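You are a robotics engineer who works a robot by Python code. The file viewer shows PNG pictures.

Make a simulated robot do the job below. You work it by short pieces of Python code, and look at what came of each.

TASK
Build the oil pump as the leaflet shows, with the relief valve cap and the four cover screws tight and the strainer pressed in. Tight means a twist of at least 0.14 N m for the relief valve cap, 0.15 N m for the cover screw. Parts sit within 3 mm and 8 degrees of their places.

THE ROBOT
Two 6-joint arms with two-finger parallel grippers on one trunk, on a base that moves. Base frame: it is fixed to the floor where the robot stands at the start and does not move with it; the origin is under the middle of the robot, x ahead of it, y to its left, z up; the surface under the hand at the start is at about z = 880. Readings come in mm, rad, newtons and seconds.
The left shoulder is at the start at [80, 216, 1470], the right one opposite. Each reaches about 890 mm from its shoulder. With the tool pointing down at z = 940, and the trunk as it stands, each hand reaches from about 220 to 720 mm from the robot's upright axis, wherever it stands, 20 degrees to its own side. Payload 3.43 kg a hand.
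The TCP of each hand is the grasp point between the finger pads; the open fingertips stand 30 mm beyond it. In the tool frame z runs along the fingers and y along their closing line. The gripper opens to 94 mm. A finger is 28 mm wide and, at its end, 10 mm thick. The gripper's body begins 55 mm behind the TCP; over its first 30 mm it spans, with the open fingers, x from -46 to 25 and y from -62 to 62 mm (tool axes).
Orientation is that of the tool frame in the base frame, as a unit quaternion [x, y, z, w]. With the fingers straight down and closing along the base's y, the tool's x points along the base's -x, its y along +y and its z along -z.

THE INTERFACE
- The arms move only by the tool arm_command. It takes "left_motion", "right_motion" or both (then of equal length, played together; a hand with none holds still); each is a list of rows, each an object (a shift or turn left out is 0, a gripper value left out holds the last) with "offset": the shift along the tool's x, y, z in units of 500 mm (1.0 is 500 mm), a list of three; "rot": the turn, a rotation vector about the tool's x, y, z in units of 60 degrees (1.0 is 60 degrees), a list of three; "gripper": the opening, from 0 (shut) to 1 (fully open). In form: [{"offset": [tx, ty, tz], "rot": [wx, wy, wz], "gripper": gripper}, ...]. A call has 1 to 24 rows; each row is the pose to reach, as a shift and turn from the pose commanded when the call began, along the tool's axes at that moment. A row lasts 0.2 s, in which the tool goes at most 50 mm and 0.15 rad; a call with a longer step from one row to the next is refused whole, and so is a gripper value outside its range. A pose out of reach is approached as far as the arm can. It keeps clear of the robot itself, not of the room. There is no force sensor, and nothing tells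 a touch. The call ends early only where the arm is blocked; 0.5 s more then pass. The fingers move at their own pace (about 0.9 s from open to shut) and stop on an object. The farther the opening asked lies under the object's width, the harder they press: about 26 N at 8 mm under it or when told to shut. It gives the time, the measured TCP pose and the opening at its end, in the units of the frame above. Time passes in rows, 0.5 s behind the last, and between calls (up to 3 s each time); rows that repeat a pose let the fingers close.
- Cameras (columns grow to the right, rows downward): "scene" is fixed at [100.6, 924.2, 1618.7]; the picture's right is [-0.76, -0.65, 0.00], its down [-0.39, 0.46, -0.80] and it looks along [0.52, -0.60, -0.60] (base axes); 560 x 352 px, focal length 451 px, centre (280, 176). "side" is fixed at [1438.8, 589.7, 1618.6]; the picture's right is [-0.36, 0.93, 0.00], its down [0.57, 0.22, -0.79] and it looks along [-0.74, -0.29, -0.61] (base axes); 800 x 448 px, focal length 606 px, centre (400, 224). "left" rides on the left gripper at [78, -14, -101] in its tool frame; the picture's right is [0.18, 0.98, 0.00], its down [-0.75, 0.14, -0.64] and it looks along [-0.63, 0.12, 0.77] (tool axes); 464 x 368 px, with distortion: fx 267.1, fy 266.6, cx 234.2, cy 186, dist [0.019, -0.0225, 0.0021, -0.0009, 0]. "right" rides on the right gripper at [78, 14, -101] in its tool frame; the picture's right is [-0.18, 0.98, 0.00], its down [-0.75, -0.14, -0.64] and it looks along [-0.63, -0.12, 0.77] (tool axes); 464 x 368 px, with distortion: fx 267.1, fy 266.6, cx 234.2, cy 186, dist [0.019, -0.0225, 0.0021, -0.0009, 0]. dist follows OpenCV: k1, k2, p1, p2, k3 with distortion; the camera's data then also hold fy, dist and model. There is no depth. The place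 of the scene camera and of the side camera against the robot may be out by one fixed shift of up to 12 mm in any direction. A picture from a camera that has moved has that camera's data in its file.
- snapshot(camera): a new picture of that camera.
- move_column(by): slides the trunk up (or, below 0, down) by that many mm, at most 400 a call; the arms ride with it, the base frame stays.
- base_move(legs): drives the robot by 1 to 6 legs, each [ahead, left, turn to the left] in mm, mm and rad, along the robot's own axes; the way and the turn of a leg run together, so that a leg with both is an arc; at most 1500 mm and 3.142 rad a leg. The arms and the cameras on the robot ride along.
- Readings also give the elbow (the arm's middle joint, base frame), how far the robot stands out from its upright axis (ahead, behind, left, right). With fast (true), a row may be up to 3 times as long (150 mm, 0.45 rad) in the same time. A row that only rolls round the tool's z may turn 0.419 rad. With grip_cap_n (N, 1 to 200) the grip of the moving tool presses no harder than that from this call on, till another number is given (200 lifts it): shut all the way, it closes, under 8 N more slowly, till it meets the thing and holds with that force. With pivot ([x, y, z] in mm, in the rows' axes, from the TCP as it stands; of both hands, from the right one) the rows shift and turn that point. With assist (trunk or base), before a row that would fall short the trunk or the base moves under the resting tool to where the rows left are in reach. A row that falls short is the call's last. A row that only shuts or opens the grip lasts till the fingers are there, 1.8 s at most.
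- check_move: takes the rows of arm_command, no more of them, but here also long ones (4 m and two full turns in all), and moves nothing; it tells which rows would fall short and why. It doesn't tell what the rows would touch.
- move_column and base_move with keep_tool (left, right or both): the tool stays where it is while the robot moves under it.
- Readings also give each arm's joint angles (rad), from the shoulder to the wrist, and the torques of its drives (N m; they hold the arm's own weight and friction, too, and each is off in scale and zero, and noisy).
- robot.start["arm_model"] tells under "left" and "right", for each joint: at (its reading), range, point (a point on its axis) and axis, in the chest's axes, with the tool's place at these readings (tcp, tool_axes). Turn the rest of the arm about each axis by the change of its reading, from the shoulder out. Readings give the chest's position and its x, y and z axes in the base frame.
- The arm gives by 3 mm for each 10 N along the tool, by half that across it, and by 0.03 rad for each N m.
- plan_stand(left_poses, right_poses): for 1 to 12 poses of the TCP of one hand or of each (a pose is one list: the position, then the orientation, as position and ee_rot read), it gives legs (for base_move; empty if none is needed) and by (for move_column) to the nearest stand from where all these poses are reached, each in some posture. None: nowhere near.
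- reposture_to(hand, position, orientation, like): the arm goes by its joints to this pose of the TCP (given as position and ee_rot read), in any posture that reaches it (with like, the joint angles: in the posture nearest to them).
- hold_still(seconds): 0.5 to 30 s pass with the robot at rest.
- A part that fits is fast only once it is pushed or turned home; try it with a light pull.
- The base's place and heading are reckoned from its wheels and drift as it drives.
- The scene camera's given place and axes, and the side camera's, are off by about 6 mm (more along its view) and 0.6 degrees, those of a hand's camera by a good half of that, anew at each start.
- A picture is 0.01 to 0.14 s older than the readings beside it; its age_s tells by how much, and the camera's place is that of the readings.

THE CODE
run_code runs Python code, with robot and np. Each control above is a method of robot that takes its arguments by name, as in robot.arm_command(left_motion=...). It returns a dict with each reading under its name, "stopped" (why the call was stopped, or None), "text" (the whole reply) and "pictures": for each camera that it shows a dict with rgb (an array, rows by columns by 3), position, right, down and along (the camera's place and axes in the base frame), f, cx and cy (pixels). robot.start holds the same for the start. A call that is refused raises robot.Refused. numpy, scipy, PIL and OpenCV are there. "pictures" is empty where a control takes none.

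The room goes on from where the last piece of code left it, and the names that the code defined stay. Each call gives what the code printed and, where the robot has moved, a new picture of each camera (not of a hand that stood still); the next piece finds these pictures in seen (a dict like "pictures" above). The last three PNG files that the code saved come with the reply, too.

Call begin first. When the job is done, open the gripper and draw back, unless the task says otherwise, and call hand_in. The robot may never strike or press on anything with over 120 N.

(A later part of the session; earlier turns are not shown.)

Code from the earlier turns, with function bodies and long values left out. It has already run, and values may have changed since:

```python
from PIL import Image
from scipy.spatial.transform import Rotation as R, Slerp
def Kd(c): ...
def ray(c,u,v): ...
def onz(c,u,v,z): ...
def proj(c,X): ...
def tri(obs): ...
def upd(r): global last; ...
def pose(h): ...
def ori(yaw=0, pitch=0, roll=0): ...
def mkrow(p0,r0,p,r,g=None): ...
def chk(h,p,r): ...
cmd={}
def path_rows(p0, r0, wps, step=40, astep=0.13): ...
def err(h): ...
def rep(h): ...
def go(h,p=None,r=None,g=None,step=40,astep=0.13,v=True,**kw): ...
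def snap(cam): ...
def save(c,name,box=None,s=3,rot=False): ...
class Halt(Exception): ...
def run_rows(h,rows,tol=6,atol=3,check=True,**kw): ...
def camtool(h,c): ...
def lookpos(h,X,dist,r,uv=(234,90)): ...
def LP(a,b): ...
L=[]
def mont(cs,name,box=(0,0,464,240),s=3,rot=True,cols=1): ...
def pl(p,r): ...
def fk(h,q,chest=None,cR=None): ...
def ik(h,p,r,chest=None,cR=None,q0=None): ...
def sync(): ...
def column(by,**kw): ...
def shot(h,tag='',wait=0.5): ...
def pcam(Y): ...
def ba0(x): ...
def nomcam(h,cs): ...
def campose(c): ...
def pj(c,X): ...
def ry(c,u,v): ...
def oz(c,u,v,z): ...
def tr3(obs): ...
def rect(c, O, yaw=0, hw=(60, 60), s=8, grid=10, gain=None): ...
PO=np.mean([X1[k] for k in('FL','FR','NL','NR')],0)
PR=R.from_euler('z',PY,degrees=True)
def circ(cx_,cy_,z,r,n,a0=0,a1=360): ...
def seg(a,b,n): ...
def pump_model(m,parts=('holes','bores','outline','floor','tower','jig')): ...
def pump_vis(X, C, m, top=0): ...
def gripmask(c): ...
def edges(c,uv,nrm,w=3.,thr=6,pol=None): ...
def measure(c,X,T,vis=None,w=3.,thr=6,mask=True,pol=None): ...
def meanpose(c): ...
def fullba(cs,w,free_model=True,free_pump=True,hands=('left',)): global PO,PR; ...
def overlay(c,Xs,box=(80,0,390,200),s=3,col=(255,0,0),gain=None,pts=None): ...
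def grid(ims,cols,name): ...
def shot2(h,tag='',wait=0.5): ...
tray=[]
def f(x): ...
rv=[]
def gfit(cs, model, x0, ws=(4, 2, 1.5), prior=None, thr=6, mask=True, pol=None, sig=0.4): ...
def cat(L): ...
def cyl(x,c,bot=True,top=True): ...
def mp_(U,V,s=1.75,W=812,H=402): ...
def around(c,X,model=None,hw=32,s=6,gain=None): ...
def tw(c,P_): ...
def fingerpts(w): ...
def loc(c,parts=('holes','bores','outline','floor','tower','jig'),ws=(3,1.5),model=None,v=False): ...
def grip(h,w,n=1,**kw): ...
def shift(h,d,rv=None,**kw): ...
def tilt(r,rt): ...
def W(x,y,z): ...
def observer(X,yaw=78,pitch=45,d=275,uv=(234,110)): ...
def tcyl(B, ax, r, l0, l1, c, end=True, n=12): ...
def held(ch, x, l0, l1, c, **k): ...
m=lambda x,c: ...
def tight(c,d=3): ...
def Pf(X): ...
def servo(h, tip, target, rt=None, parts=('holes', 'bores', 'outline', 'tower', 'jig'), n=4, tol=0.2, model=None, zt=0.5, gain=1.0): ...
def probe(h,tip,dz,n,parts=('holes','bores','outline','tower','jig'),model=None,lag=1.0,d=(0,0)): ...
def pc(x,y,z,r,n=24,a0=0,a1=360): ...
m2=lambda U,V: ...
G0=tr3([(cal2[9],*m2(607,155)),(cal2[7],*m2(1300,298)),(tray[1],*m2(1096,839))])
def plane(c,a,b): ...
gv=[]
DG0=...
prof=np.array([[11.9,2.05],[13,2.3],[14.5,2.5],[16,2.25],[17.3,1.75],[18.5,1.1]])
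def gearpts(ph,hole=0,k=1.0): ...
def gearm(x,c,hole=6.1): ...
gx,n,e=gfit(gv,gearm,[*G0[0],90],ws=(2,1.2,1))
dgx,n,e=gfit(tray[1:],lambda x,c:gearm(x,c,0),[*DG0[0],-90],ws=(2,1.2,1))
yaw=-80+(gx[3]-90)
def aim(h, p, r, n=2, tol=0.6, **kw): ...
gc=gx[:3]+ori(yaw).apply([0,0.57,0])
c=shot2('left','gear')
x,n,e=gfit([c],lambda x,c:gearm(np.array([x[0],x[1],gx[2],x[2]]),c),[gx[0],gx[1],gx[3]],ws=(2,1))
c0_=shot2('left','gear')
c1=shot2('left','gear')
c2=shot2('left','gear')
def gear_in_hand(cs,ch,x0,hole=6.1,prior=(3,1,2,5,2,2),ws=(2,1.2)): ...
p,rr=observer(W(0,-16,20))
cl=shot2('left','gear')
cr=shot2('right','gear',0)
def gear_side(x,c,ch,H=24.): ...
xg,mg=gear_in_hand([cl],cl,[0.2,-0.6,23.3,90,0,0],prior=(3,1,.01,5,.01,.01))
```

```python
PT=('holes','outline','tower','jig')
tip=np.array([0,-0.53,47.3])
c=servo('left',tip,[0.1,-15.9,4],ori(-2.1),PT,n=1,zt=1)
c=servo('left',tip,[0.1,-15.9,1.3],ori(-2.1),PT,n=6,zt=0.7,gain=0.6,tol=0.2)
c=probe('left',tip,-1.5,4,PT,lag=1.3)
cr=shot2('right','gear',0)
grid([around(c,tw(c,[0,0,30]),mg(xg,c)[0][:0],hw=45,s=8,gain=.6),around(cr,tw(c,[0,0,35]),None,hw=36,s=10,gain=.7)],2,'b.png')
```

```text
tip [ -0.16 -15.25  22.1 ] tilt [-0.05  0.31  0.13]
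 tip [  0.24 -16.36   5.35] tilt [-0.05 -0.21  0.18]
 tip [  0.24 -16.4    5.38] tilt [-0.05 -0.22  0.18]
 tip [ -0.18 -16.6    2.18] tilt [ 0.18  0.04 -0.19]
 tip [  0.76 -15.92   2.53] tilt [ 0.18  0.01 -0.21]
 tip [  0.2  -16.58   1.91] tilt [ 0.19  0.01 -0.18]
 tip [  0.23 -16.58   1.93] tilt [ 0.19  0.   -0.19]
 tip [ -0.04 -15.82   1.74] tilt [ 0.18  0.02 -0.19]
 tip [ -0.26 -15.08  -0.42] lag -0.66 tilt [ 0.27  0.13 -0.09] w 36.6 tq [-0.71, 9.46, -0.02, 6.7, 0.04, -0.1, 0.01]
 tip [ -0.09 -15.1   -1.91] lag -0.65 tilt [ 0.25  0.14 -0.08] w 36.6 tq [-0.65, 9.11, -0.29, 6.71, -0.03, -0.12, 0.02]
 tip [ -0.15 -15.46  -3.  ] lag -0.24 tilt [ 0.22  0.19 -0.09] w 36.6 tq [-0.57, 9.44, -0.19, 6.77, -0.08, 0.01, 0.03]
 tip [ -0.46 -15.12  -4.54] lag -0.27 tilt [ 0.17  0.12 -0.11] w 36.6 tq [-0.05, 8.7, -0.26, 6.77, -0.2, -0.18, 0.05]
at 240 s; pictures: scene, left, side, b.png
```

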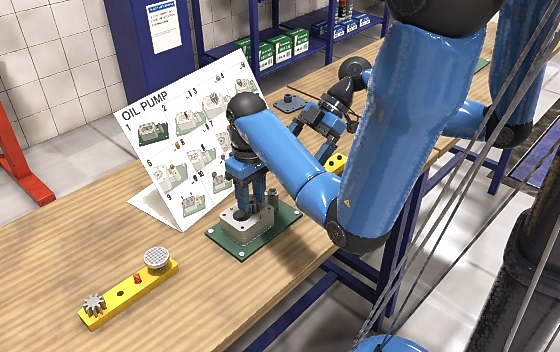

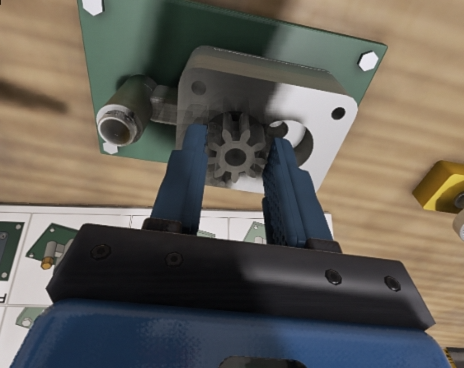

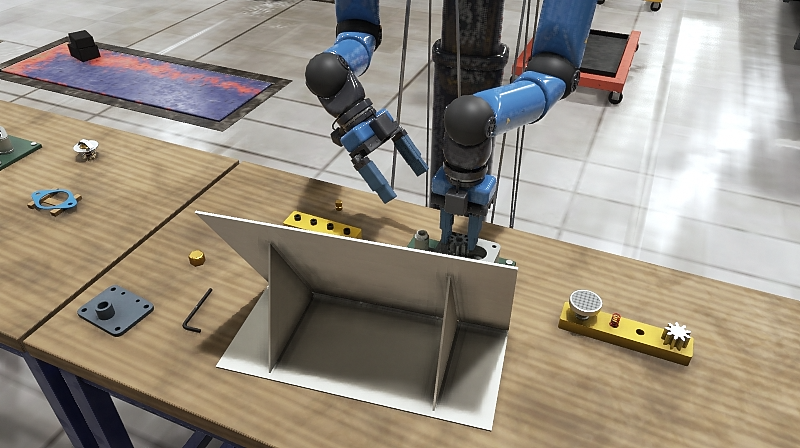

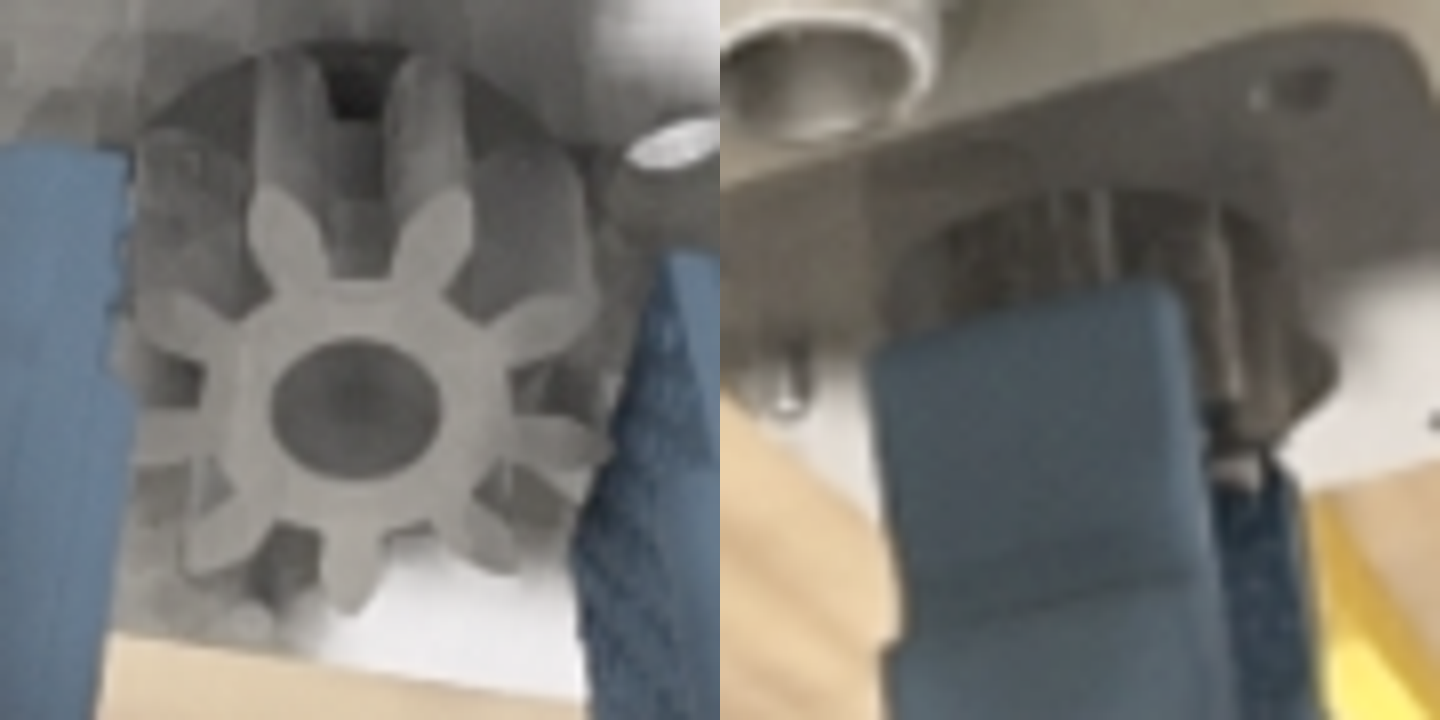

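```python
shift('left',[0.3,-0.6,0],v=False)
c=probe('left',tip,-2.8,4,PT,lag=1.3)
xg2,_=gear_in_hand([c],c,xg,prior=(3,1,.01,5,.01,.01))
print(grip('left',42));print(grip('left',50))
shift('left',[0,0,25],step=10,v=False);go('left',W(25,-10,65),g=70/94)
c2=shot2('left','gear');loc(c2,PT);cr=shot2('right','gear',0);loc(cr,PT)
def gearp(x,c,hole=6.1):
    X,T=gearpts(x[3],hole);return PO+PR.apply(X+x[:3]),PR.apply(T)
xi,n,e=gfit([c2,cr],gearp,[0,-16,0,90],ws=(2,1.2),thr=3);print(xi,n,e)
grid([around(k,W(0,-16,0),gearp(xi,k)[0],hw=45,s=8,gain=.6) for k in (c2,cr)],2,'a.png')
```

```text
tip [ -0.38 -16.43  -7.97] lag 0.18 tilt [ 0.26  0.14 -0.09] w 36.6 tq [-0.73, 9.36, -0.2, 6.72, 0.0, -0.07, 0.0]
 tip [  0.27 -15.85 -10.6 ] lag 0.35 tilt [ 0.23  0.2  -0.06] w 36.6 tq [-0.56, 9.67, -0.22, 6.72, -0.06, 0.01, 0.07]
 tip [  0.07 -16.41 -13.7 ] lag 0.05 tilt [ 0.26  0.17 -0.08] w 36.6 tq [-0.75, 10.31, -0.31, 6.82, 0.0, -0.09, 0.06]
 tip [  0.16 -16.31 -16.39] lag 0.16 tilt [ 0.28  0.17 -0.08] w 36.6 tq [-0.84, 9.9, -0.15, 6.81, 0.07, 0.04, 0.03]
gear in hand [-0.06 -0.54 23.3  90.24  0.    0.  ] 136 0.09597988147819342
41.7
49.7
left at [ 667.1  395.2 1005.5] err [-2.42  1.14  2.17] aerr [ 0.31  0.09 -0.21] w 69.7 q [-0.328, 0.141, 0.0, 1.731, -0.003, -1.874, 0.178] t 248.5
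[ -0.34 -16.    -0.42  88.72] 267 0.12062483988903461
at 249 s; pictures: scene, left, side, a.png
```

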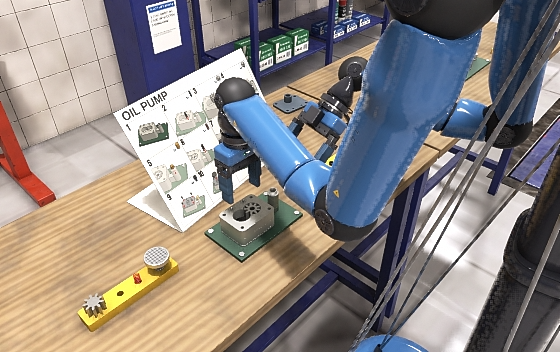

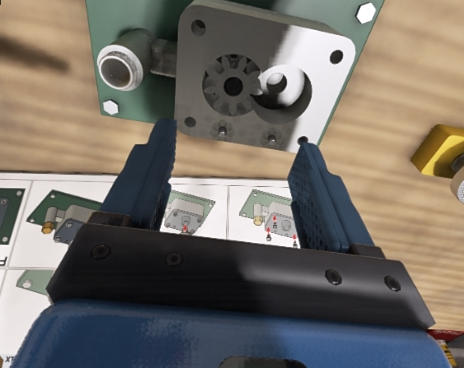

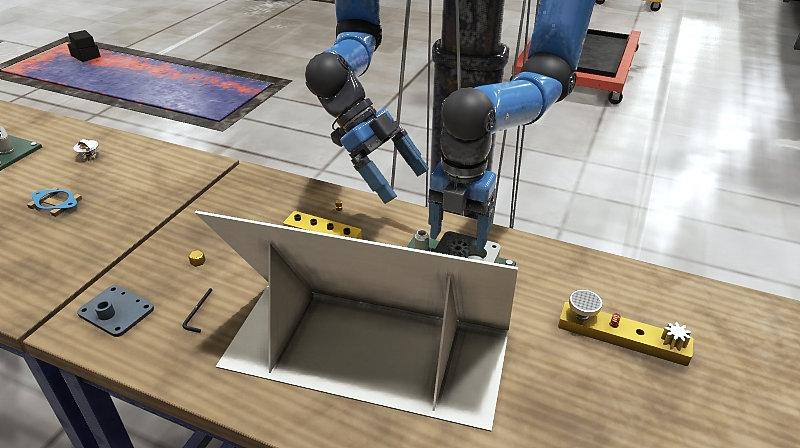

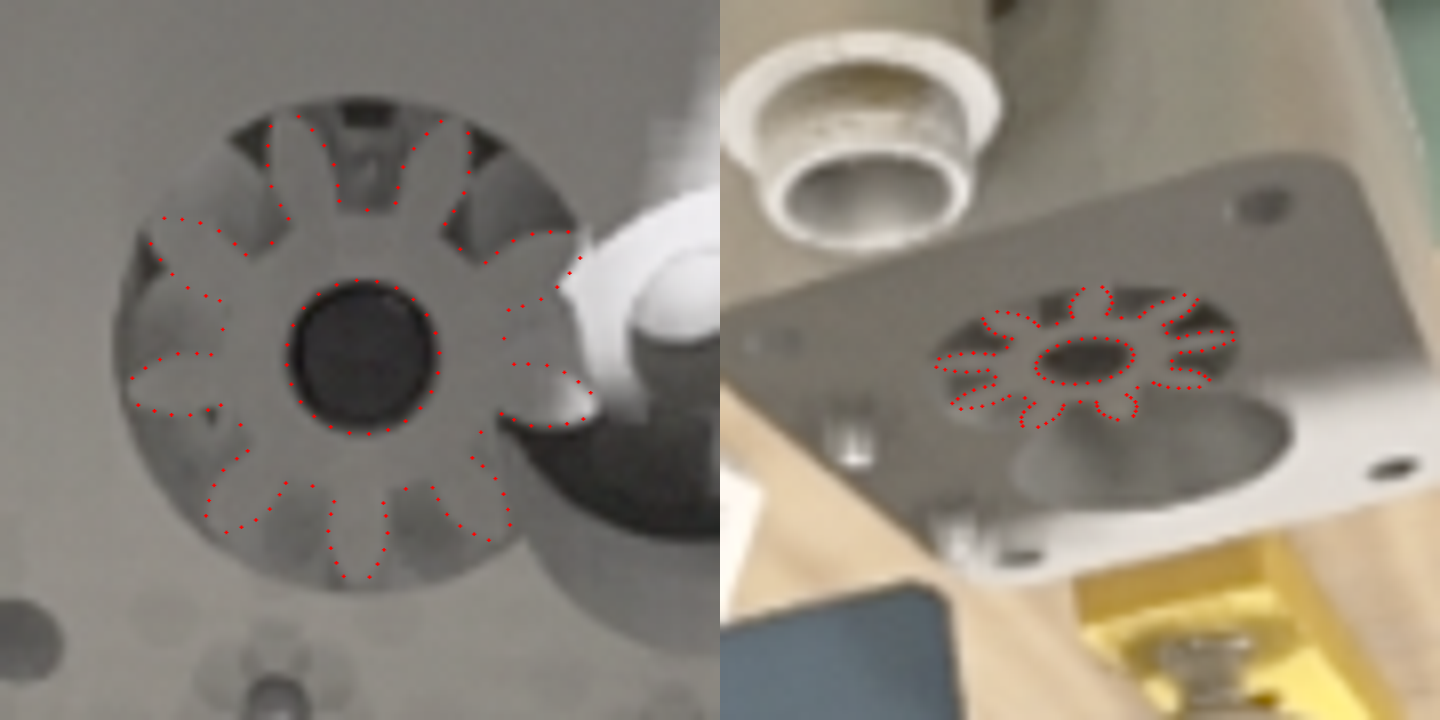

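```python
yaw=dgx[3]+200-90;print(yaw)
gc=dgx[:3]+ori(yaw).apply([0,0.55,0])
go('left',[670,500,1030],ori(5),g=52/94,v=False)
go('left',[gc[0]+15,gc[1],1000],ori(yaw),v=False);c_a=shot2('left','dg')
go('left',[gc[0],gc[1],966],ori(yaw),step=15)
c=shot2('left','dg');
x,n,e=gfit([c_a,c]+tray[1:],lambda x,c:gearm(x,c,0),dgx,ws=(2,1.2,1));print(x,n,e);dgx=x
x,n,e=gfit([c],lambda x,c:gearm(np.array([x[0],x[1],dgx[2],x[2]]),c,0),[dgx[0],dgx[1],dgx[3]],ws=(2,1));print(x,e,'tool',c['mp'],tilt(c['mr'],ori(yaw)))
gt=c['mr'].inv().apply(np.r_[x[:2],dgx[2]]-c['mp']);print('gear in tool',gt)
shift('left',cmd['left'][1].apply(gt-[0,-0.55,22]),step=8)
c0_=shot2('left','dg');x,n,e=gfit([c0_],lambda x,c:gearm(np.array([x[0],x[1],dgx[2],x[2]]),c,0),[dgx[0],dgx[1],dgx[3]],ws=(2,1))
gt=c0_['mr'].inv().apply(np.r_[x[:2],dgx[2]]-c0_['mp']);print('gear in tool',gt,x[2])
Image.fromarray(around(c0_,dgx[:3],gearm(np.array([x[0],x[1],dgx[2],x[2]]),c,0)[0],hw=60,s=7,gain=.7)).save('a.png')
```

```text
17.839058450561396
left at [699.  757.8 966.6] err [0.57 1.16 0.6 ] aerr [-0.36  0.06 -0.01] w 51.7 q [0.469, 0.433, 0.0, 1.194, 0.002, -1.632, -0.267] t 253.8
[698.61 755.8  925.01 -92.19] 692 0.3211384923663316
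[698.94 755.61 -92.  ] 0.15799380828235798 tool [699.36 756.76 967.12] [-0.25  0.09 -0.01]
gear in tool [ 0.64 -0.82 42.11]
left at [696.6 756.  947.8] err [-1.3  -0.2   1.91] aerr [-0.24  0.08 -0.01] w 51.7 q [0.471, 0.435, 0.0, 1.131, 0.002, -1.569, -0.269] t 255.4
gear in tool [-0.62 -1.67 21.63] -92.07703959130565
at 256 s; pictures: scene, left, side, a.png
```

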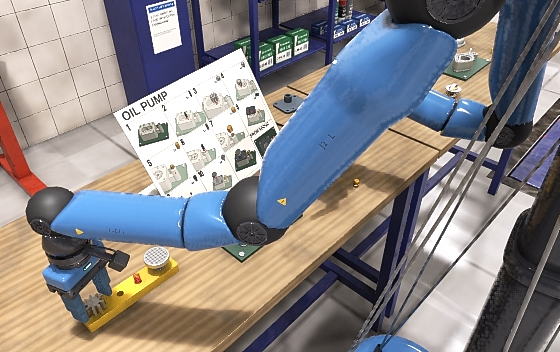

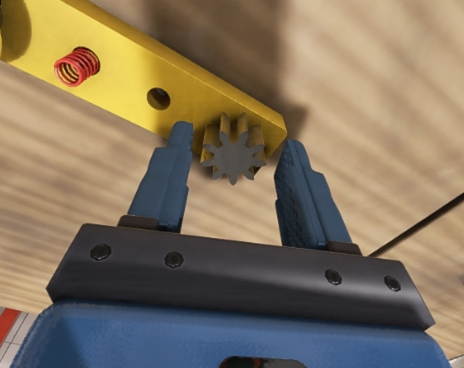

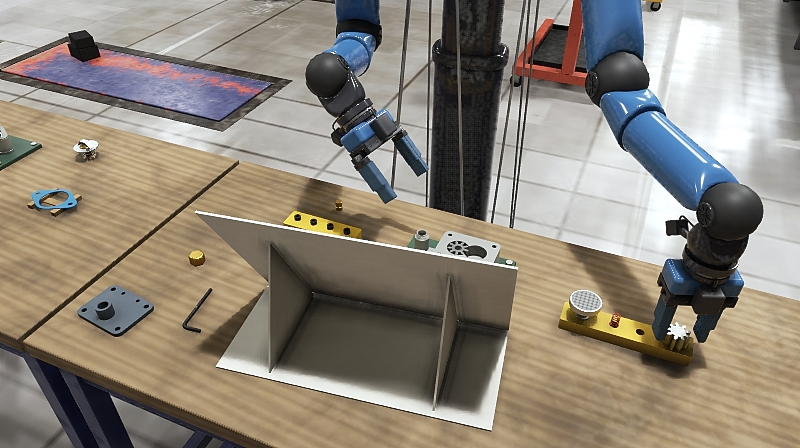

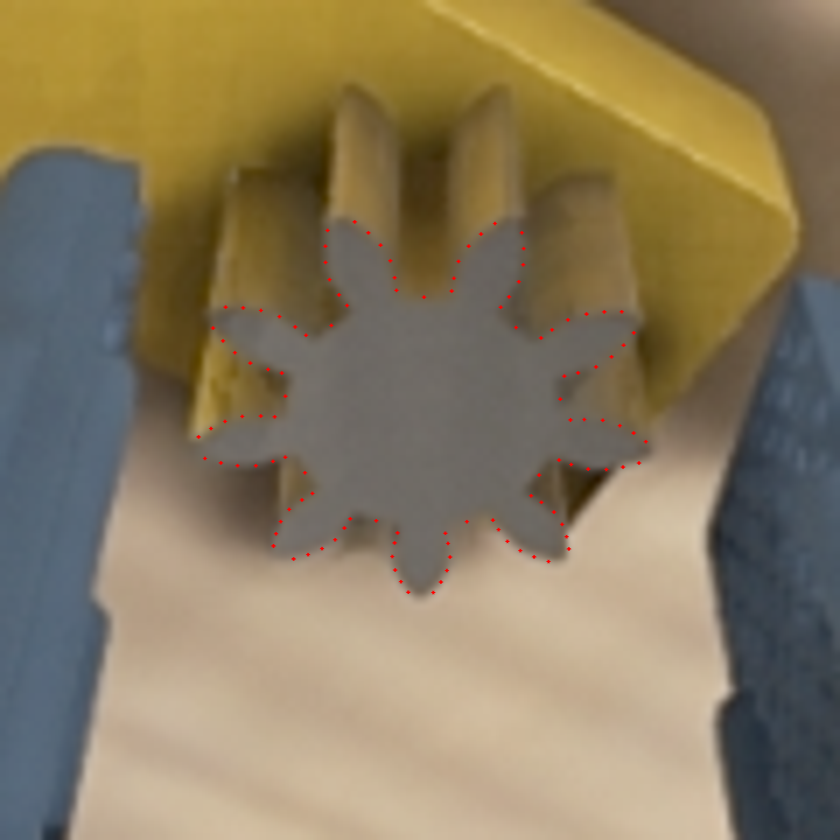

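```python
shift('left',cmd['left'][1].apply([-0.4,-0.9,0]),v=False)
print(grip('left',40));print(grip('left',26))
shift('left',[0,0,25],step=7,v=False);shift('left',[0,0,55],v=False)
go('left',[660,480,1035],ori(0),v=False)
go('left',W(0,16,82),ori(-0.8))
cl=shot2('left','gear');cr=shot2('right','gear',0);loc(cl,PT,v=True);loc(cr,PT,v=True)
xg,mg=gear_in_hand([cl],cl,[0,-0.6,22.3,90,0,0],hole=0,prior=(3,1,.01,5,.01,.01))
def shaft(c): return tcyl(tw(cl,xg[:3]+[0,0,24+16]),np.array([0,0,1.]),6.9,1,14,c)[0]
grid([around(cl,tw(cl,[0,0,35]),np.vstack([mg(xg,cl)[0],gear_side(xg,cl,cl)[0],shaft(cl)]),hw=45,s=8,gain=.6),around(cr,tw(cl,[0,0,45]),np.vstack([shaft(cr),gear_side(xg,cr,cl)[0]]),hw=36,s=10,gain=.7)],2,'a.png')
```

```text
39.7
36.8
left at [ 643.7  422.5 1021.9] err [-1.78  1.54  1.57] aerr [-0.11  0.12  0.34] w 36.8 q [-0.265, 0.077, 0.0, 1.869, 0.003, -1.948, 0.148] t 263.1
loc n 198 d [-0.27 -0.44  0.31 -0.06  0.08 -0.25] sd [0.08 0.08 0.08] med 0.3
loc n 201 d [-0.46 -0.4   0.18 -0.01 -0.17  0.01] sd [0.16 0.21 0.17] med 0.3
gear in hand [-1.02 -0.3  22.3  89.93  0.    0.  ] 110 0.16185446788719138
at 264 s; pictures: scene, left, side, a.png
```

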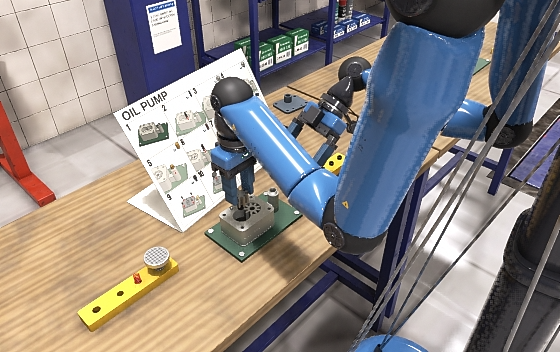

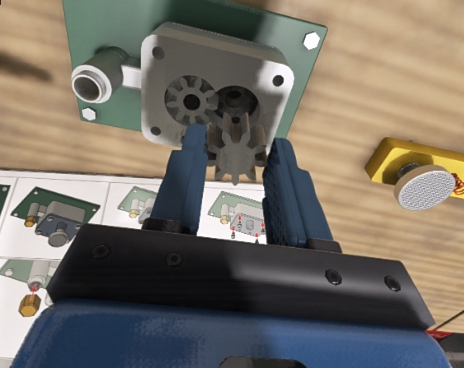

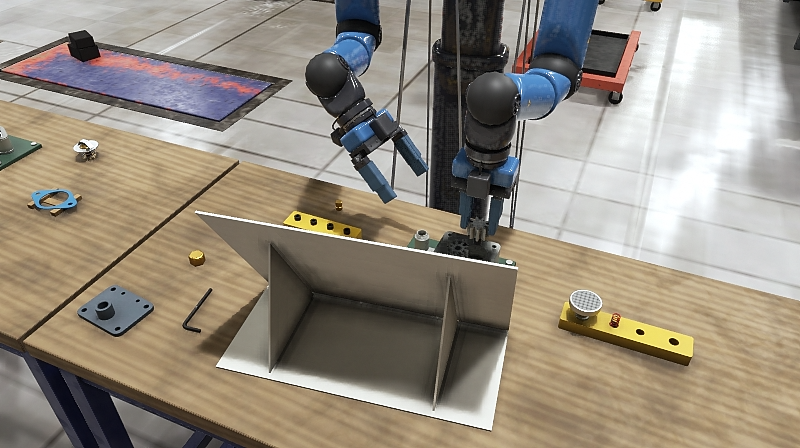

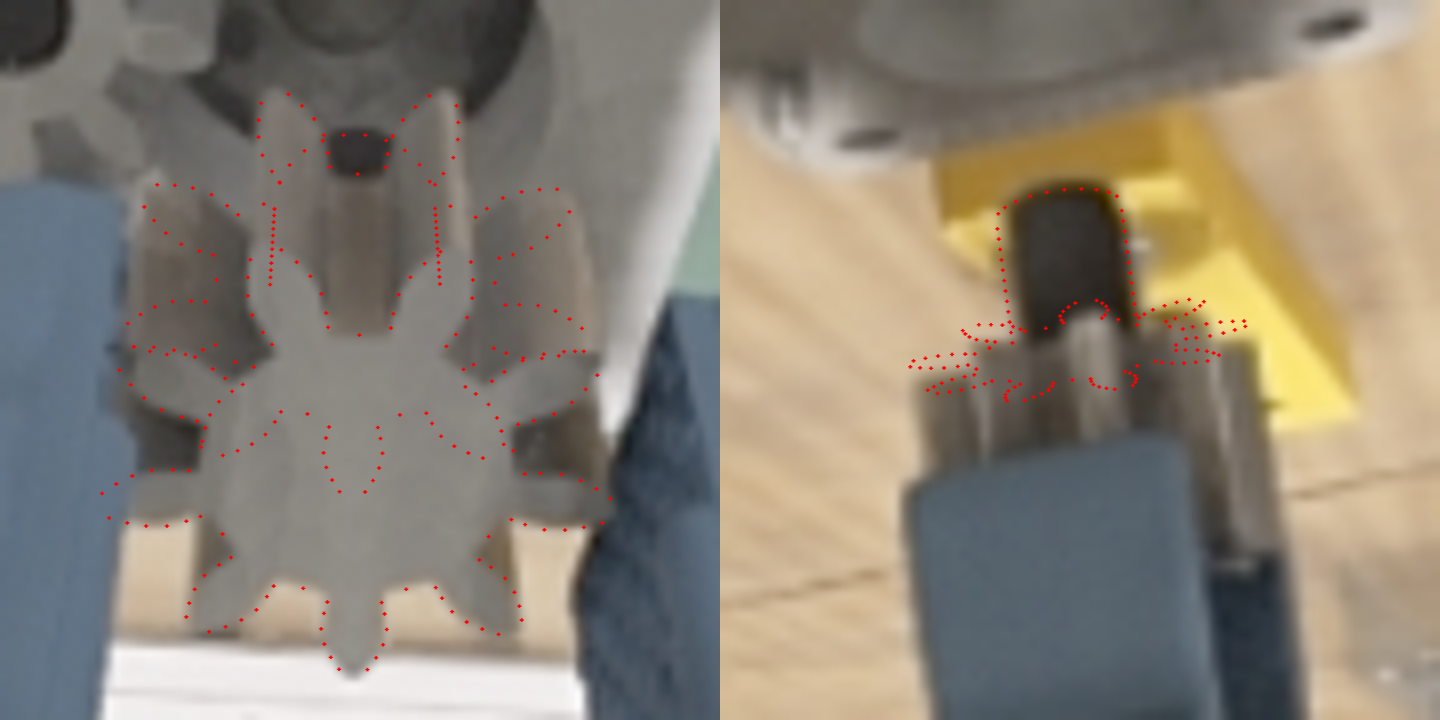

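```python
def mj(x,c):
    if c is cl: return mg(np.r_[x[:4],0,0],c)
    return tcyl(tw(cl,x[:3]+[0,0,24+x[4]]),np.array([0,0,1.]),x[5],2,14,c)
tight(cr);xj,n,e=gfit([cl,cr],mj,[0,-0.5,20.8,90,18,6.6],ws=(1.5,1.2));print(xj,n,e)
xg=np.r_[xj[:4],0,0]
grid([around(cl,tw(cl,[0,0,35]),np.vstack([mg(xg,cl)[0],gear_side(xg,cl,cl)[0]]),hw=45,s=8,gain=.6),around(cr,tw(cl,[0,0,45]),np.vstack([mj(xj,cr)[0],gear_side(xg,cr,cl)[0]]),hw=36,s=10,gain=.7)],2,'a.png')
tip=xg[:3]+[0,0,24]
rt=ori(-0.8+(xg[3]-90))
c=servo('left',tip,[0,16,10],rt,PT,n=1,zt=1)
c=servo('left',tip,[0,16.1,1.6],rt,PT,n=6,zt=0.7,gain=0.6,tol=0.25)
cr=shot2('right','gear',0)
grid([around(c,tw(c,[0,-10,35]),None,hw=60,s=6,gain=.6),around(cr,tw(c,[0,0,40]),None,hw=36,s=10,gain=.7)],2,'b.png')
```

```text
[-0.46 -0.41 21.47 89.91 17.46  6.67] 137 0.1613931663222495
 tip [ 0.25 17.22 39.29] tilt [-0.16  0.07  0.39]
 tip [-0.92 15.13  8.77] tilt [-0.15  0.1  -0.13]
 tip [-0.84 15.15  8.88] tilt [-0.15  0.09 -0.12]
 tip [ 0.45 15.92  4.34] tilt [-0.14  0.1  -0.12]
 tip [ 0.1  15.35  3.5 ] tilt [-0.13  0.08 -0.1 ]
 tip [-0.5  16.14  1.76] tilt [-0.13  0.09 -0.1 ]
 tip [ 0.45 15.5   2.09] tilt [-0.15  0.08 -0.11]
 tip [-0.1  16.3   1.26] tilt [-0.13  0.11 -0.09]
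at 271 s; pictures: scene, left, side, a.png, b.png
```

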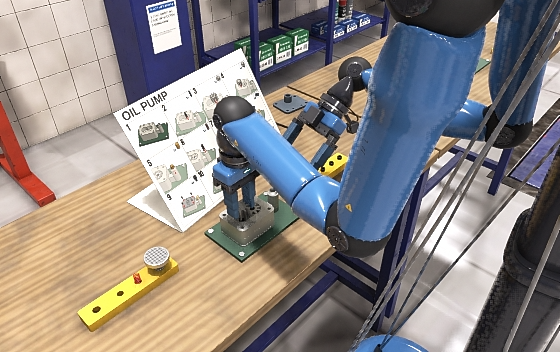

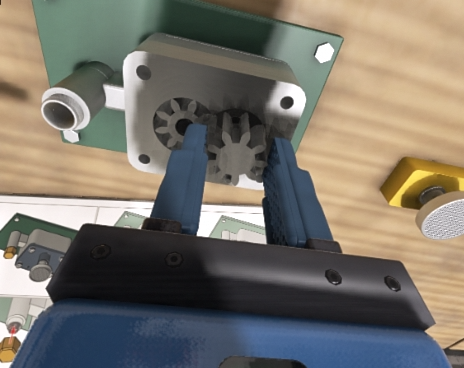

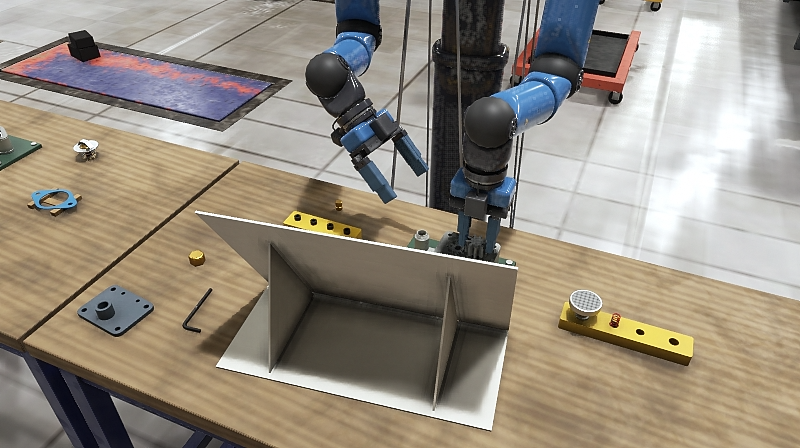

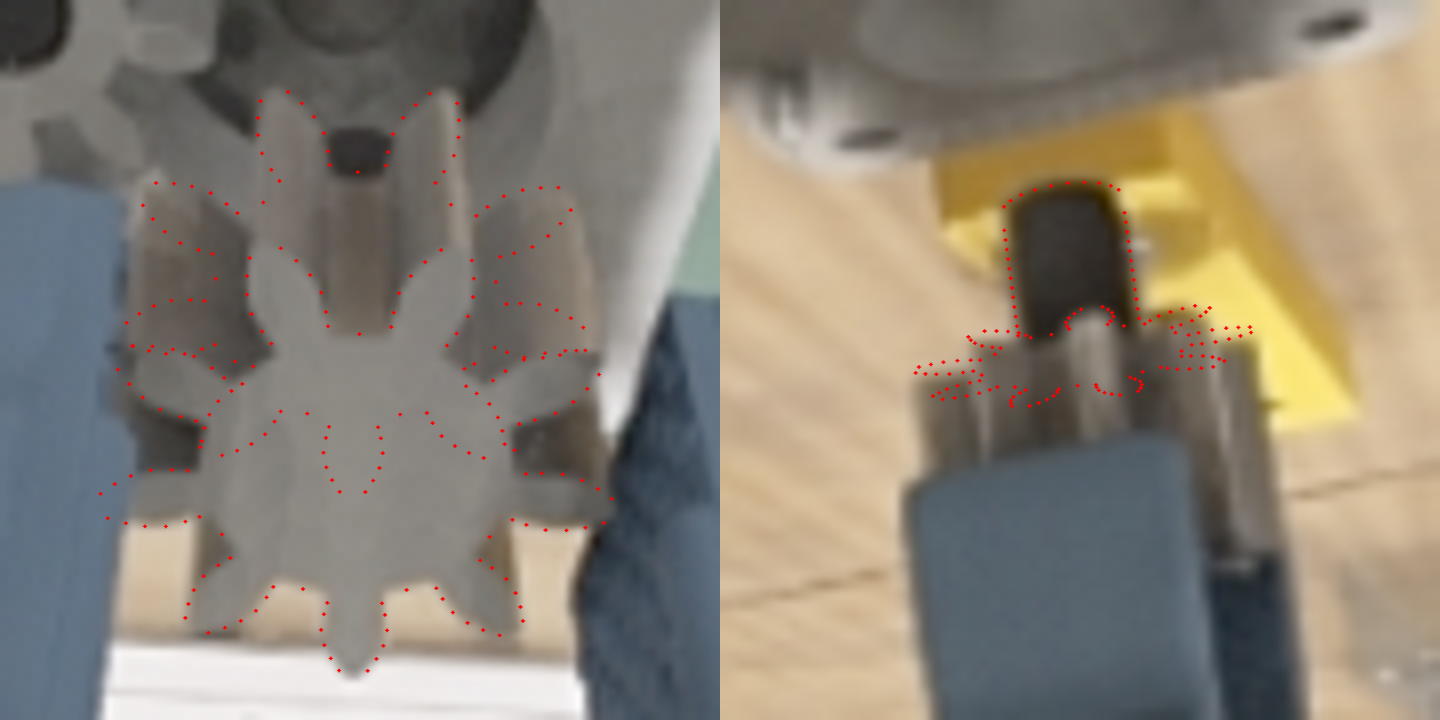

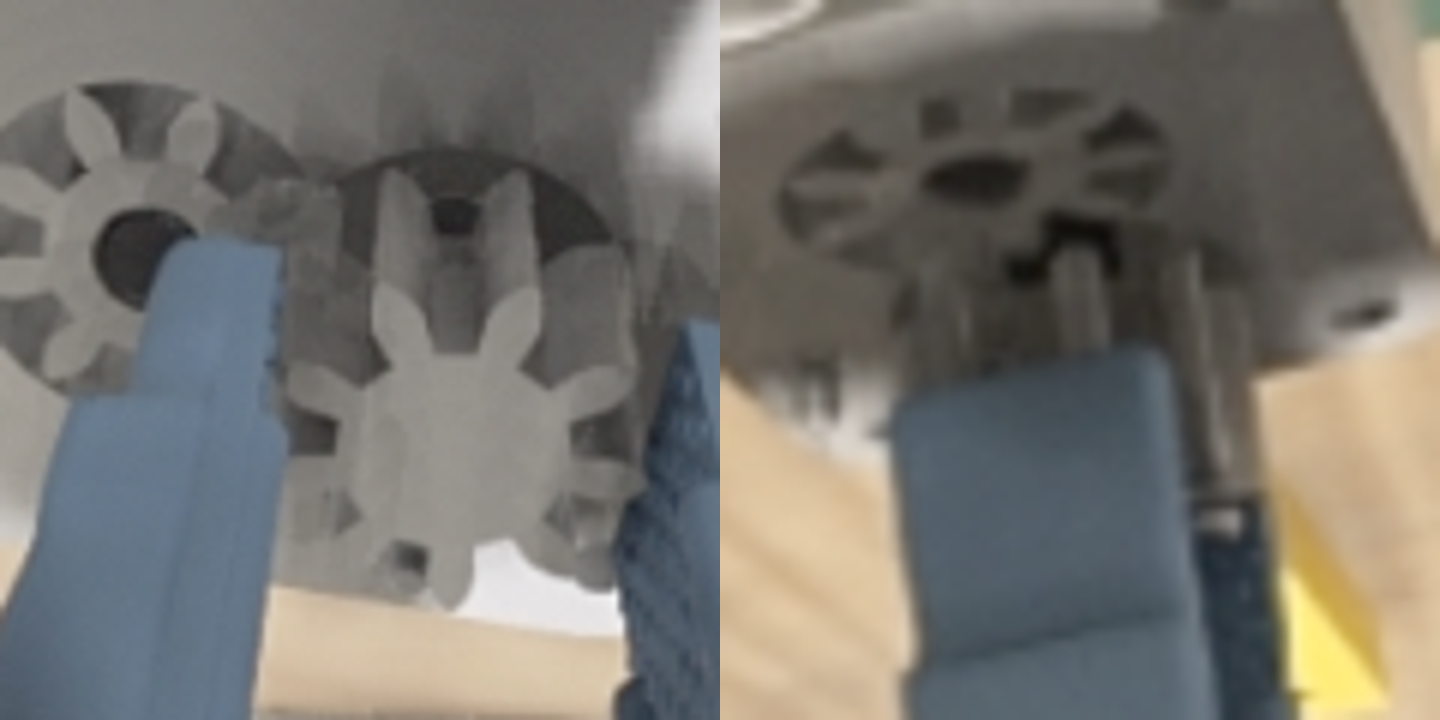

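```python
c=probe('left',tip,-1.5,10,PT,lag=1.4)
xg2,_=gear_in_hand([c],c,xg,hole=0,prior=(3,1,.01,5,.01,.01))
cr=shot2('right','gear',0)
grid([around(c,tw(c,[0,-10,35]),None,hw=60,s=6,gain=.6),around(cr,tw(c,[0,0,40]),None,hw=36,s=10,gain=.7)],2,'b.png')
```

```text
tip [-0.63 15.68 -0.54] lag -0.30 tilt [-0.28  0.18  0.19] w 36.8 tq [-0.58, 9.49, -0.38, 6.84, 0.05, -0.09, 0.04]
 tip [-0.35 15.74 -1.77] lag -0.03 tilt [-0.28  0.14  0.2 ] w 36.8 tq [-0.81, 9.67, -0.06, 6.88, 0.05, -0.08, 0.02]
 tip [-0.14 15.82 -3.53] lag -0.29 tilt [-0.3   0.14  0.2 ] w 36.8 tq [-0.63, 9.19, 0.02, 6.91, 0.03, -0.12, 0.04]
 tip [ 0.08 15.89 -4.27] lag 0.47 tilt [-0.31  0.15  0.2 ] w 36.8 tq [-0.65, 9.38, -0.03, 6.93, 0.08, -0.1, 0.01]
 tip [-0.41 15.71 -6.37] lag -0.13 tilt [-0.3   0.14  0.19] w 36.8 tq [-0.83, 9.59, 0.01, 6.9, 0.04, -0.11, 0.04]
 tip [-0.25 15.78 -8.1 ] lag -0.36 tilt [-0.29  0.13  0.2 ] w 36.8 tq [-0.51, 9.23, 0.05, 6.92, 0.04, -0.08, 0.02]
 tip [-0.05 15.86 -9.89] lag -0.64 tilt [-0.29  0.15  0.19] w 36.8 tq [-0.65, 9.34, -0.48, 7.01, 0.03, -0.08, 0.08]
 tip [  0.15  15.94 -11.23] lag -0.49 tilt [-0.3   0.16  0.19] w 36.8 tq [-0.73, 9.1, -0.3, 7.01, 0.08, -0.12, 0.03]
 tip [ -0.14  15.66 -11.96] lag 0.28 tilt [-0.23  0.07  0.2 ] w 36.8 tq [-1.08, 8.68, -0.21, 6.55, 0.21, -0.25, 0.03]
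 tip [ -0.2   15.65 -13.66] lag 0.08 tilt [-0.16  0.02  0.2 ] w 36.8 tq [-1.62, 8.4, -0.15, 6.26, 0.48, -0.37, 0.01]
gear in hand [-0.53 -0.4  21.48 89.99  0.    0.  ] 112 0.1102937410473912
at 281 s; pictures: scene, left, side, b.png
```

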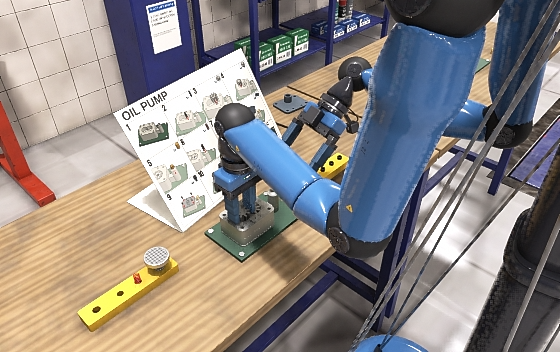

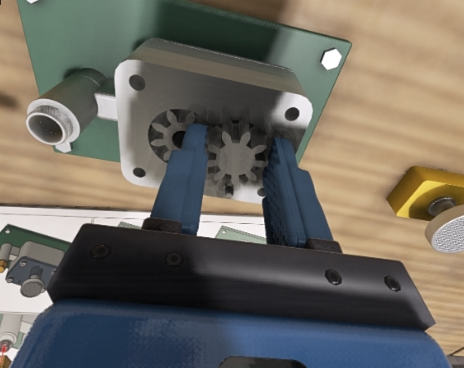

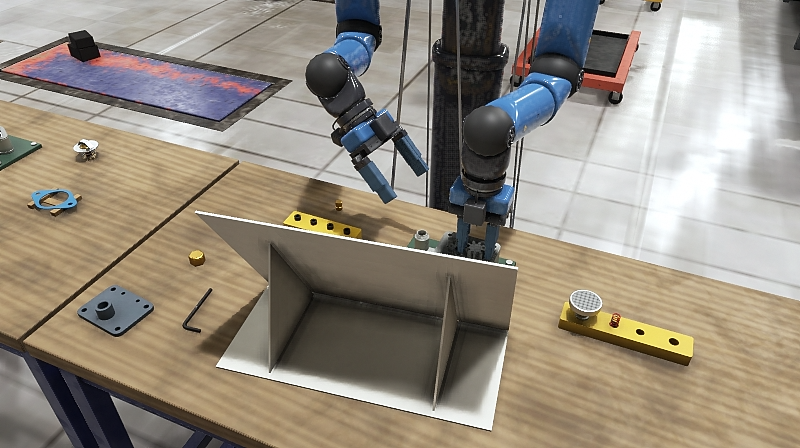

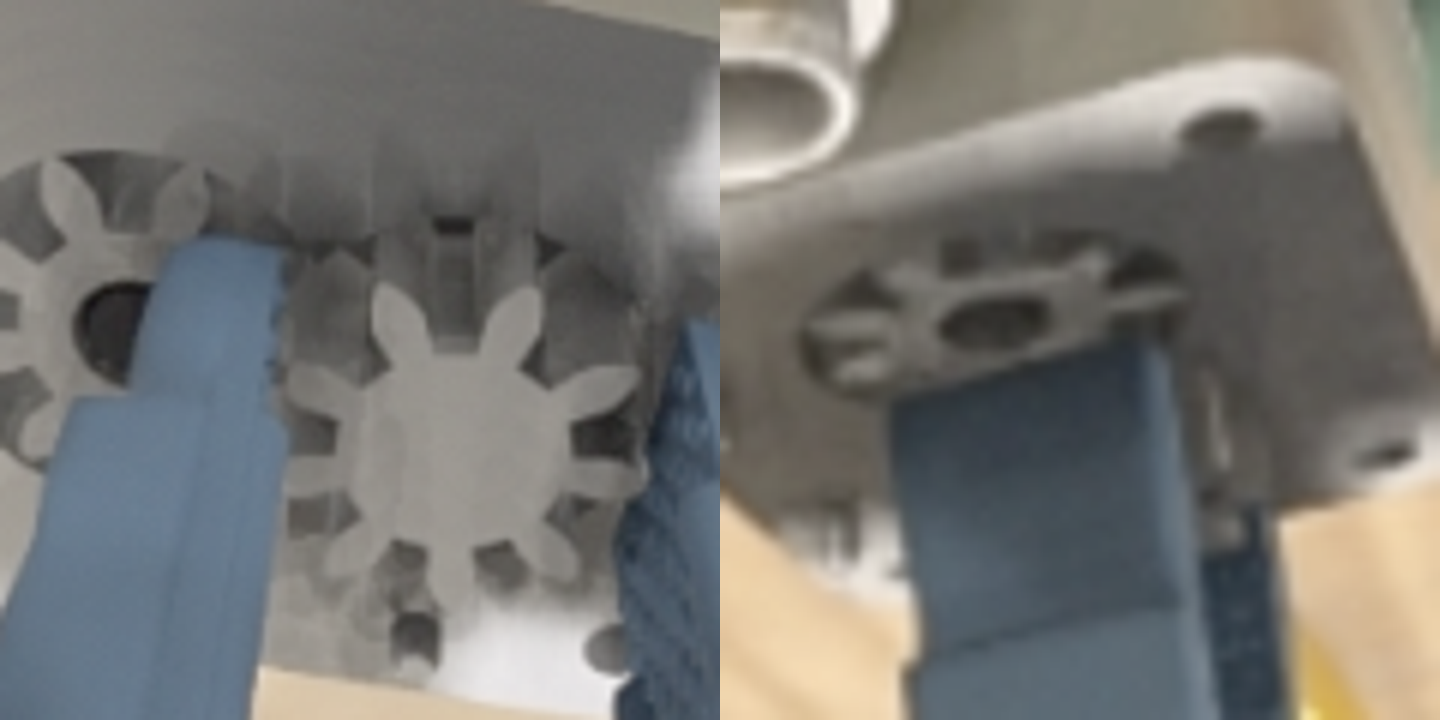

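```python
print(grip('left',42));print(grip('left',50))
shift('left',[0,0,25],step=10,v=False);go('left',W(25,-10,65),g=80/94)
c2=shot2('left','gear');loc(c2,PT);cr=shot2('right','gear',0);loc(cr,PT)
xi,n,e=gfit([c2,cr],gearp,[0,-16,0,89],ws=(2,1.2),thr=3);print(xi,n,e)
xd,n,e=gfit([c2,cr],lambda x,c:gearp(x,c,0),[0,16,0,91],ws=(2,1.2),thr=3);print(xd,n,e)
grid([around(k,W(0,0,0),np.vstack([gearp(xi,k)[0],gearp(xd,k,0)[0]]),hw=60,s=6,gain=.6) for k in (c2,cr)],2,'a.png')
# plunger and screws from the right views
pl0=tr3([(rv[1],*mp_(1172,58)),(rv[2],*mp_(376,554)),(rv[3],*mp_(1055,580))]);print(pl0)
plg,n,e=gfit(rv[1:4],cyl,[*pl0[0][:2],7,pl0[0][2],880],prior=[5,5,2,5,.3]);print(plg,n,e)
grid([around(c,[*plg[:2],890],cyl(plg,c)[0],hw=24,s=10) for c in rv[1:4]],3,'b.png')
```

```text
41.9
49.7
left at [ 668.5  393.4 1004.3] err [-1.02 -0.66  0.97] aerr [-0.16 -0.04  0.16] w 79.9 q [-0.326, 0.143, 0.0, 1.73, 0.0, -1.871, 0.201] t 284.5
[ -0.33 -16.01  -0.42  88.72] 277 0.13684956437604753
[ 0.27 16.11 -0.32 91.13] 226 0.1350874992636633
(array([546.28, 108.17, 898.66]), [array([ 1. , -0.4]), array([ 0.2, -0.6]), array([0.8, 1.4])])
[546.27 107.93   6.3  901.5  881.03] 128 0.3498740089605669
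at 285 s; pictures: scene, left, side, a.png, b.png
```

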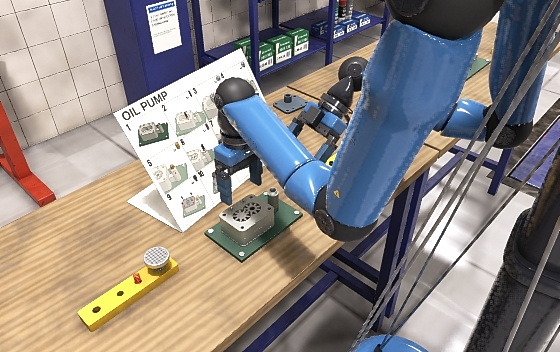

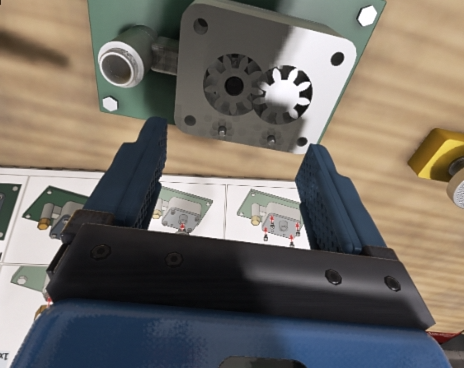

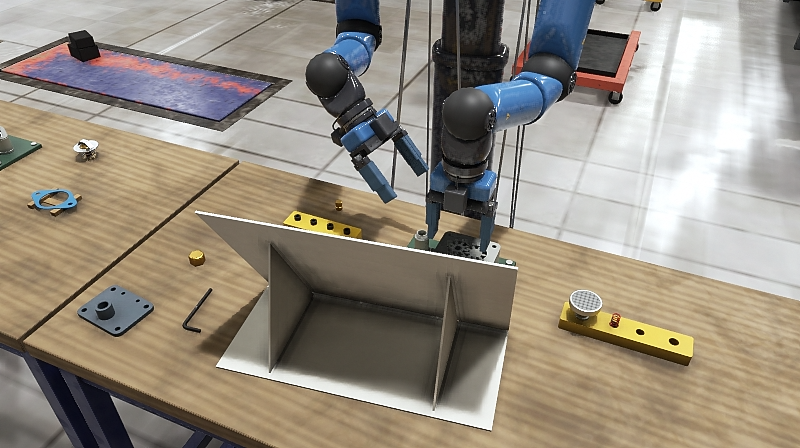

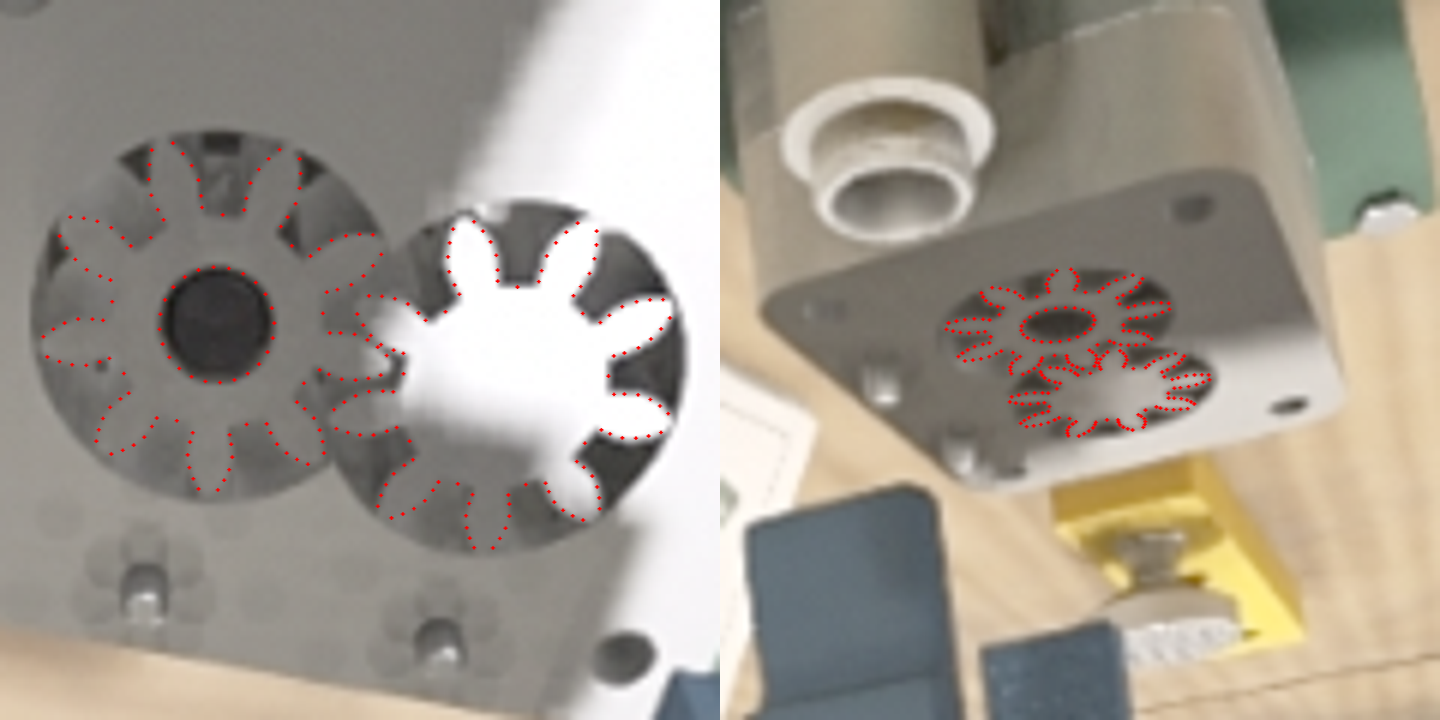

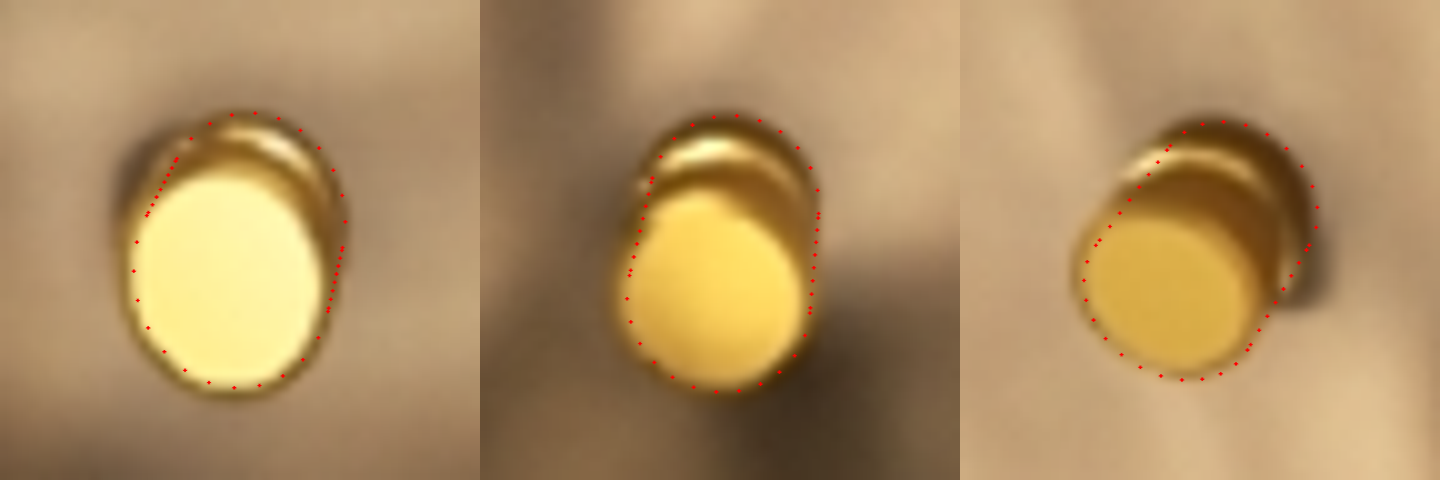

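```python
go('left',[640,560,1035],ori(-30,10),g=1,v=False)
go('right',[590,170,1040],ori(40,25),v=False)
pv=[]
for p,rr in [([545,108,960],ori(20,0)),([560,130,960],ori(50,25))]:
    go('right',[p[0],p[1],1000],rr,g=40/94,v=False);go('right',p,rr,v=False);pv.append(shot2('right','plg'))
grid([around(c,[*plg[:2],890],None,hw=24,s=12) for c in pv]+[np.array(Image.fromarray(L[0]['rgb']).crop((275,20,323,68)).resize((576,576),Image.BICUBIC).rotate(180))],3,'a.png')
```

```text
at 294 s; pictures: scene, right, left, side, a.png
```

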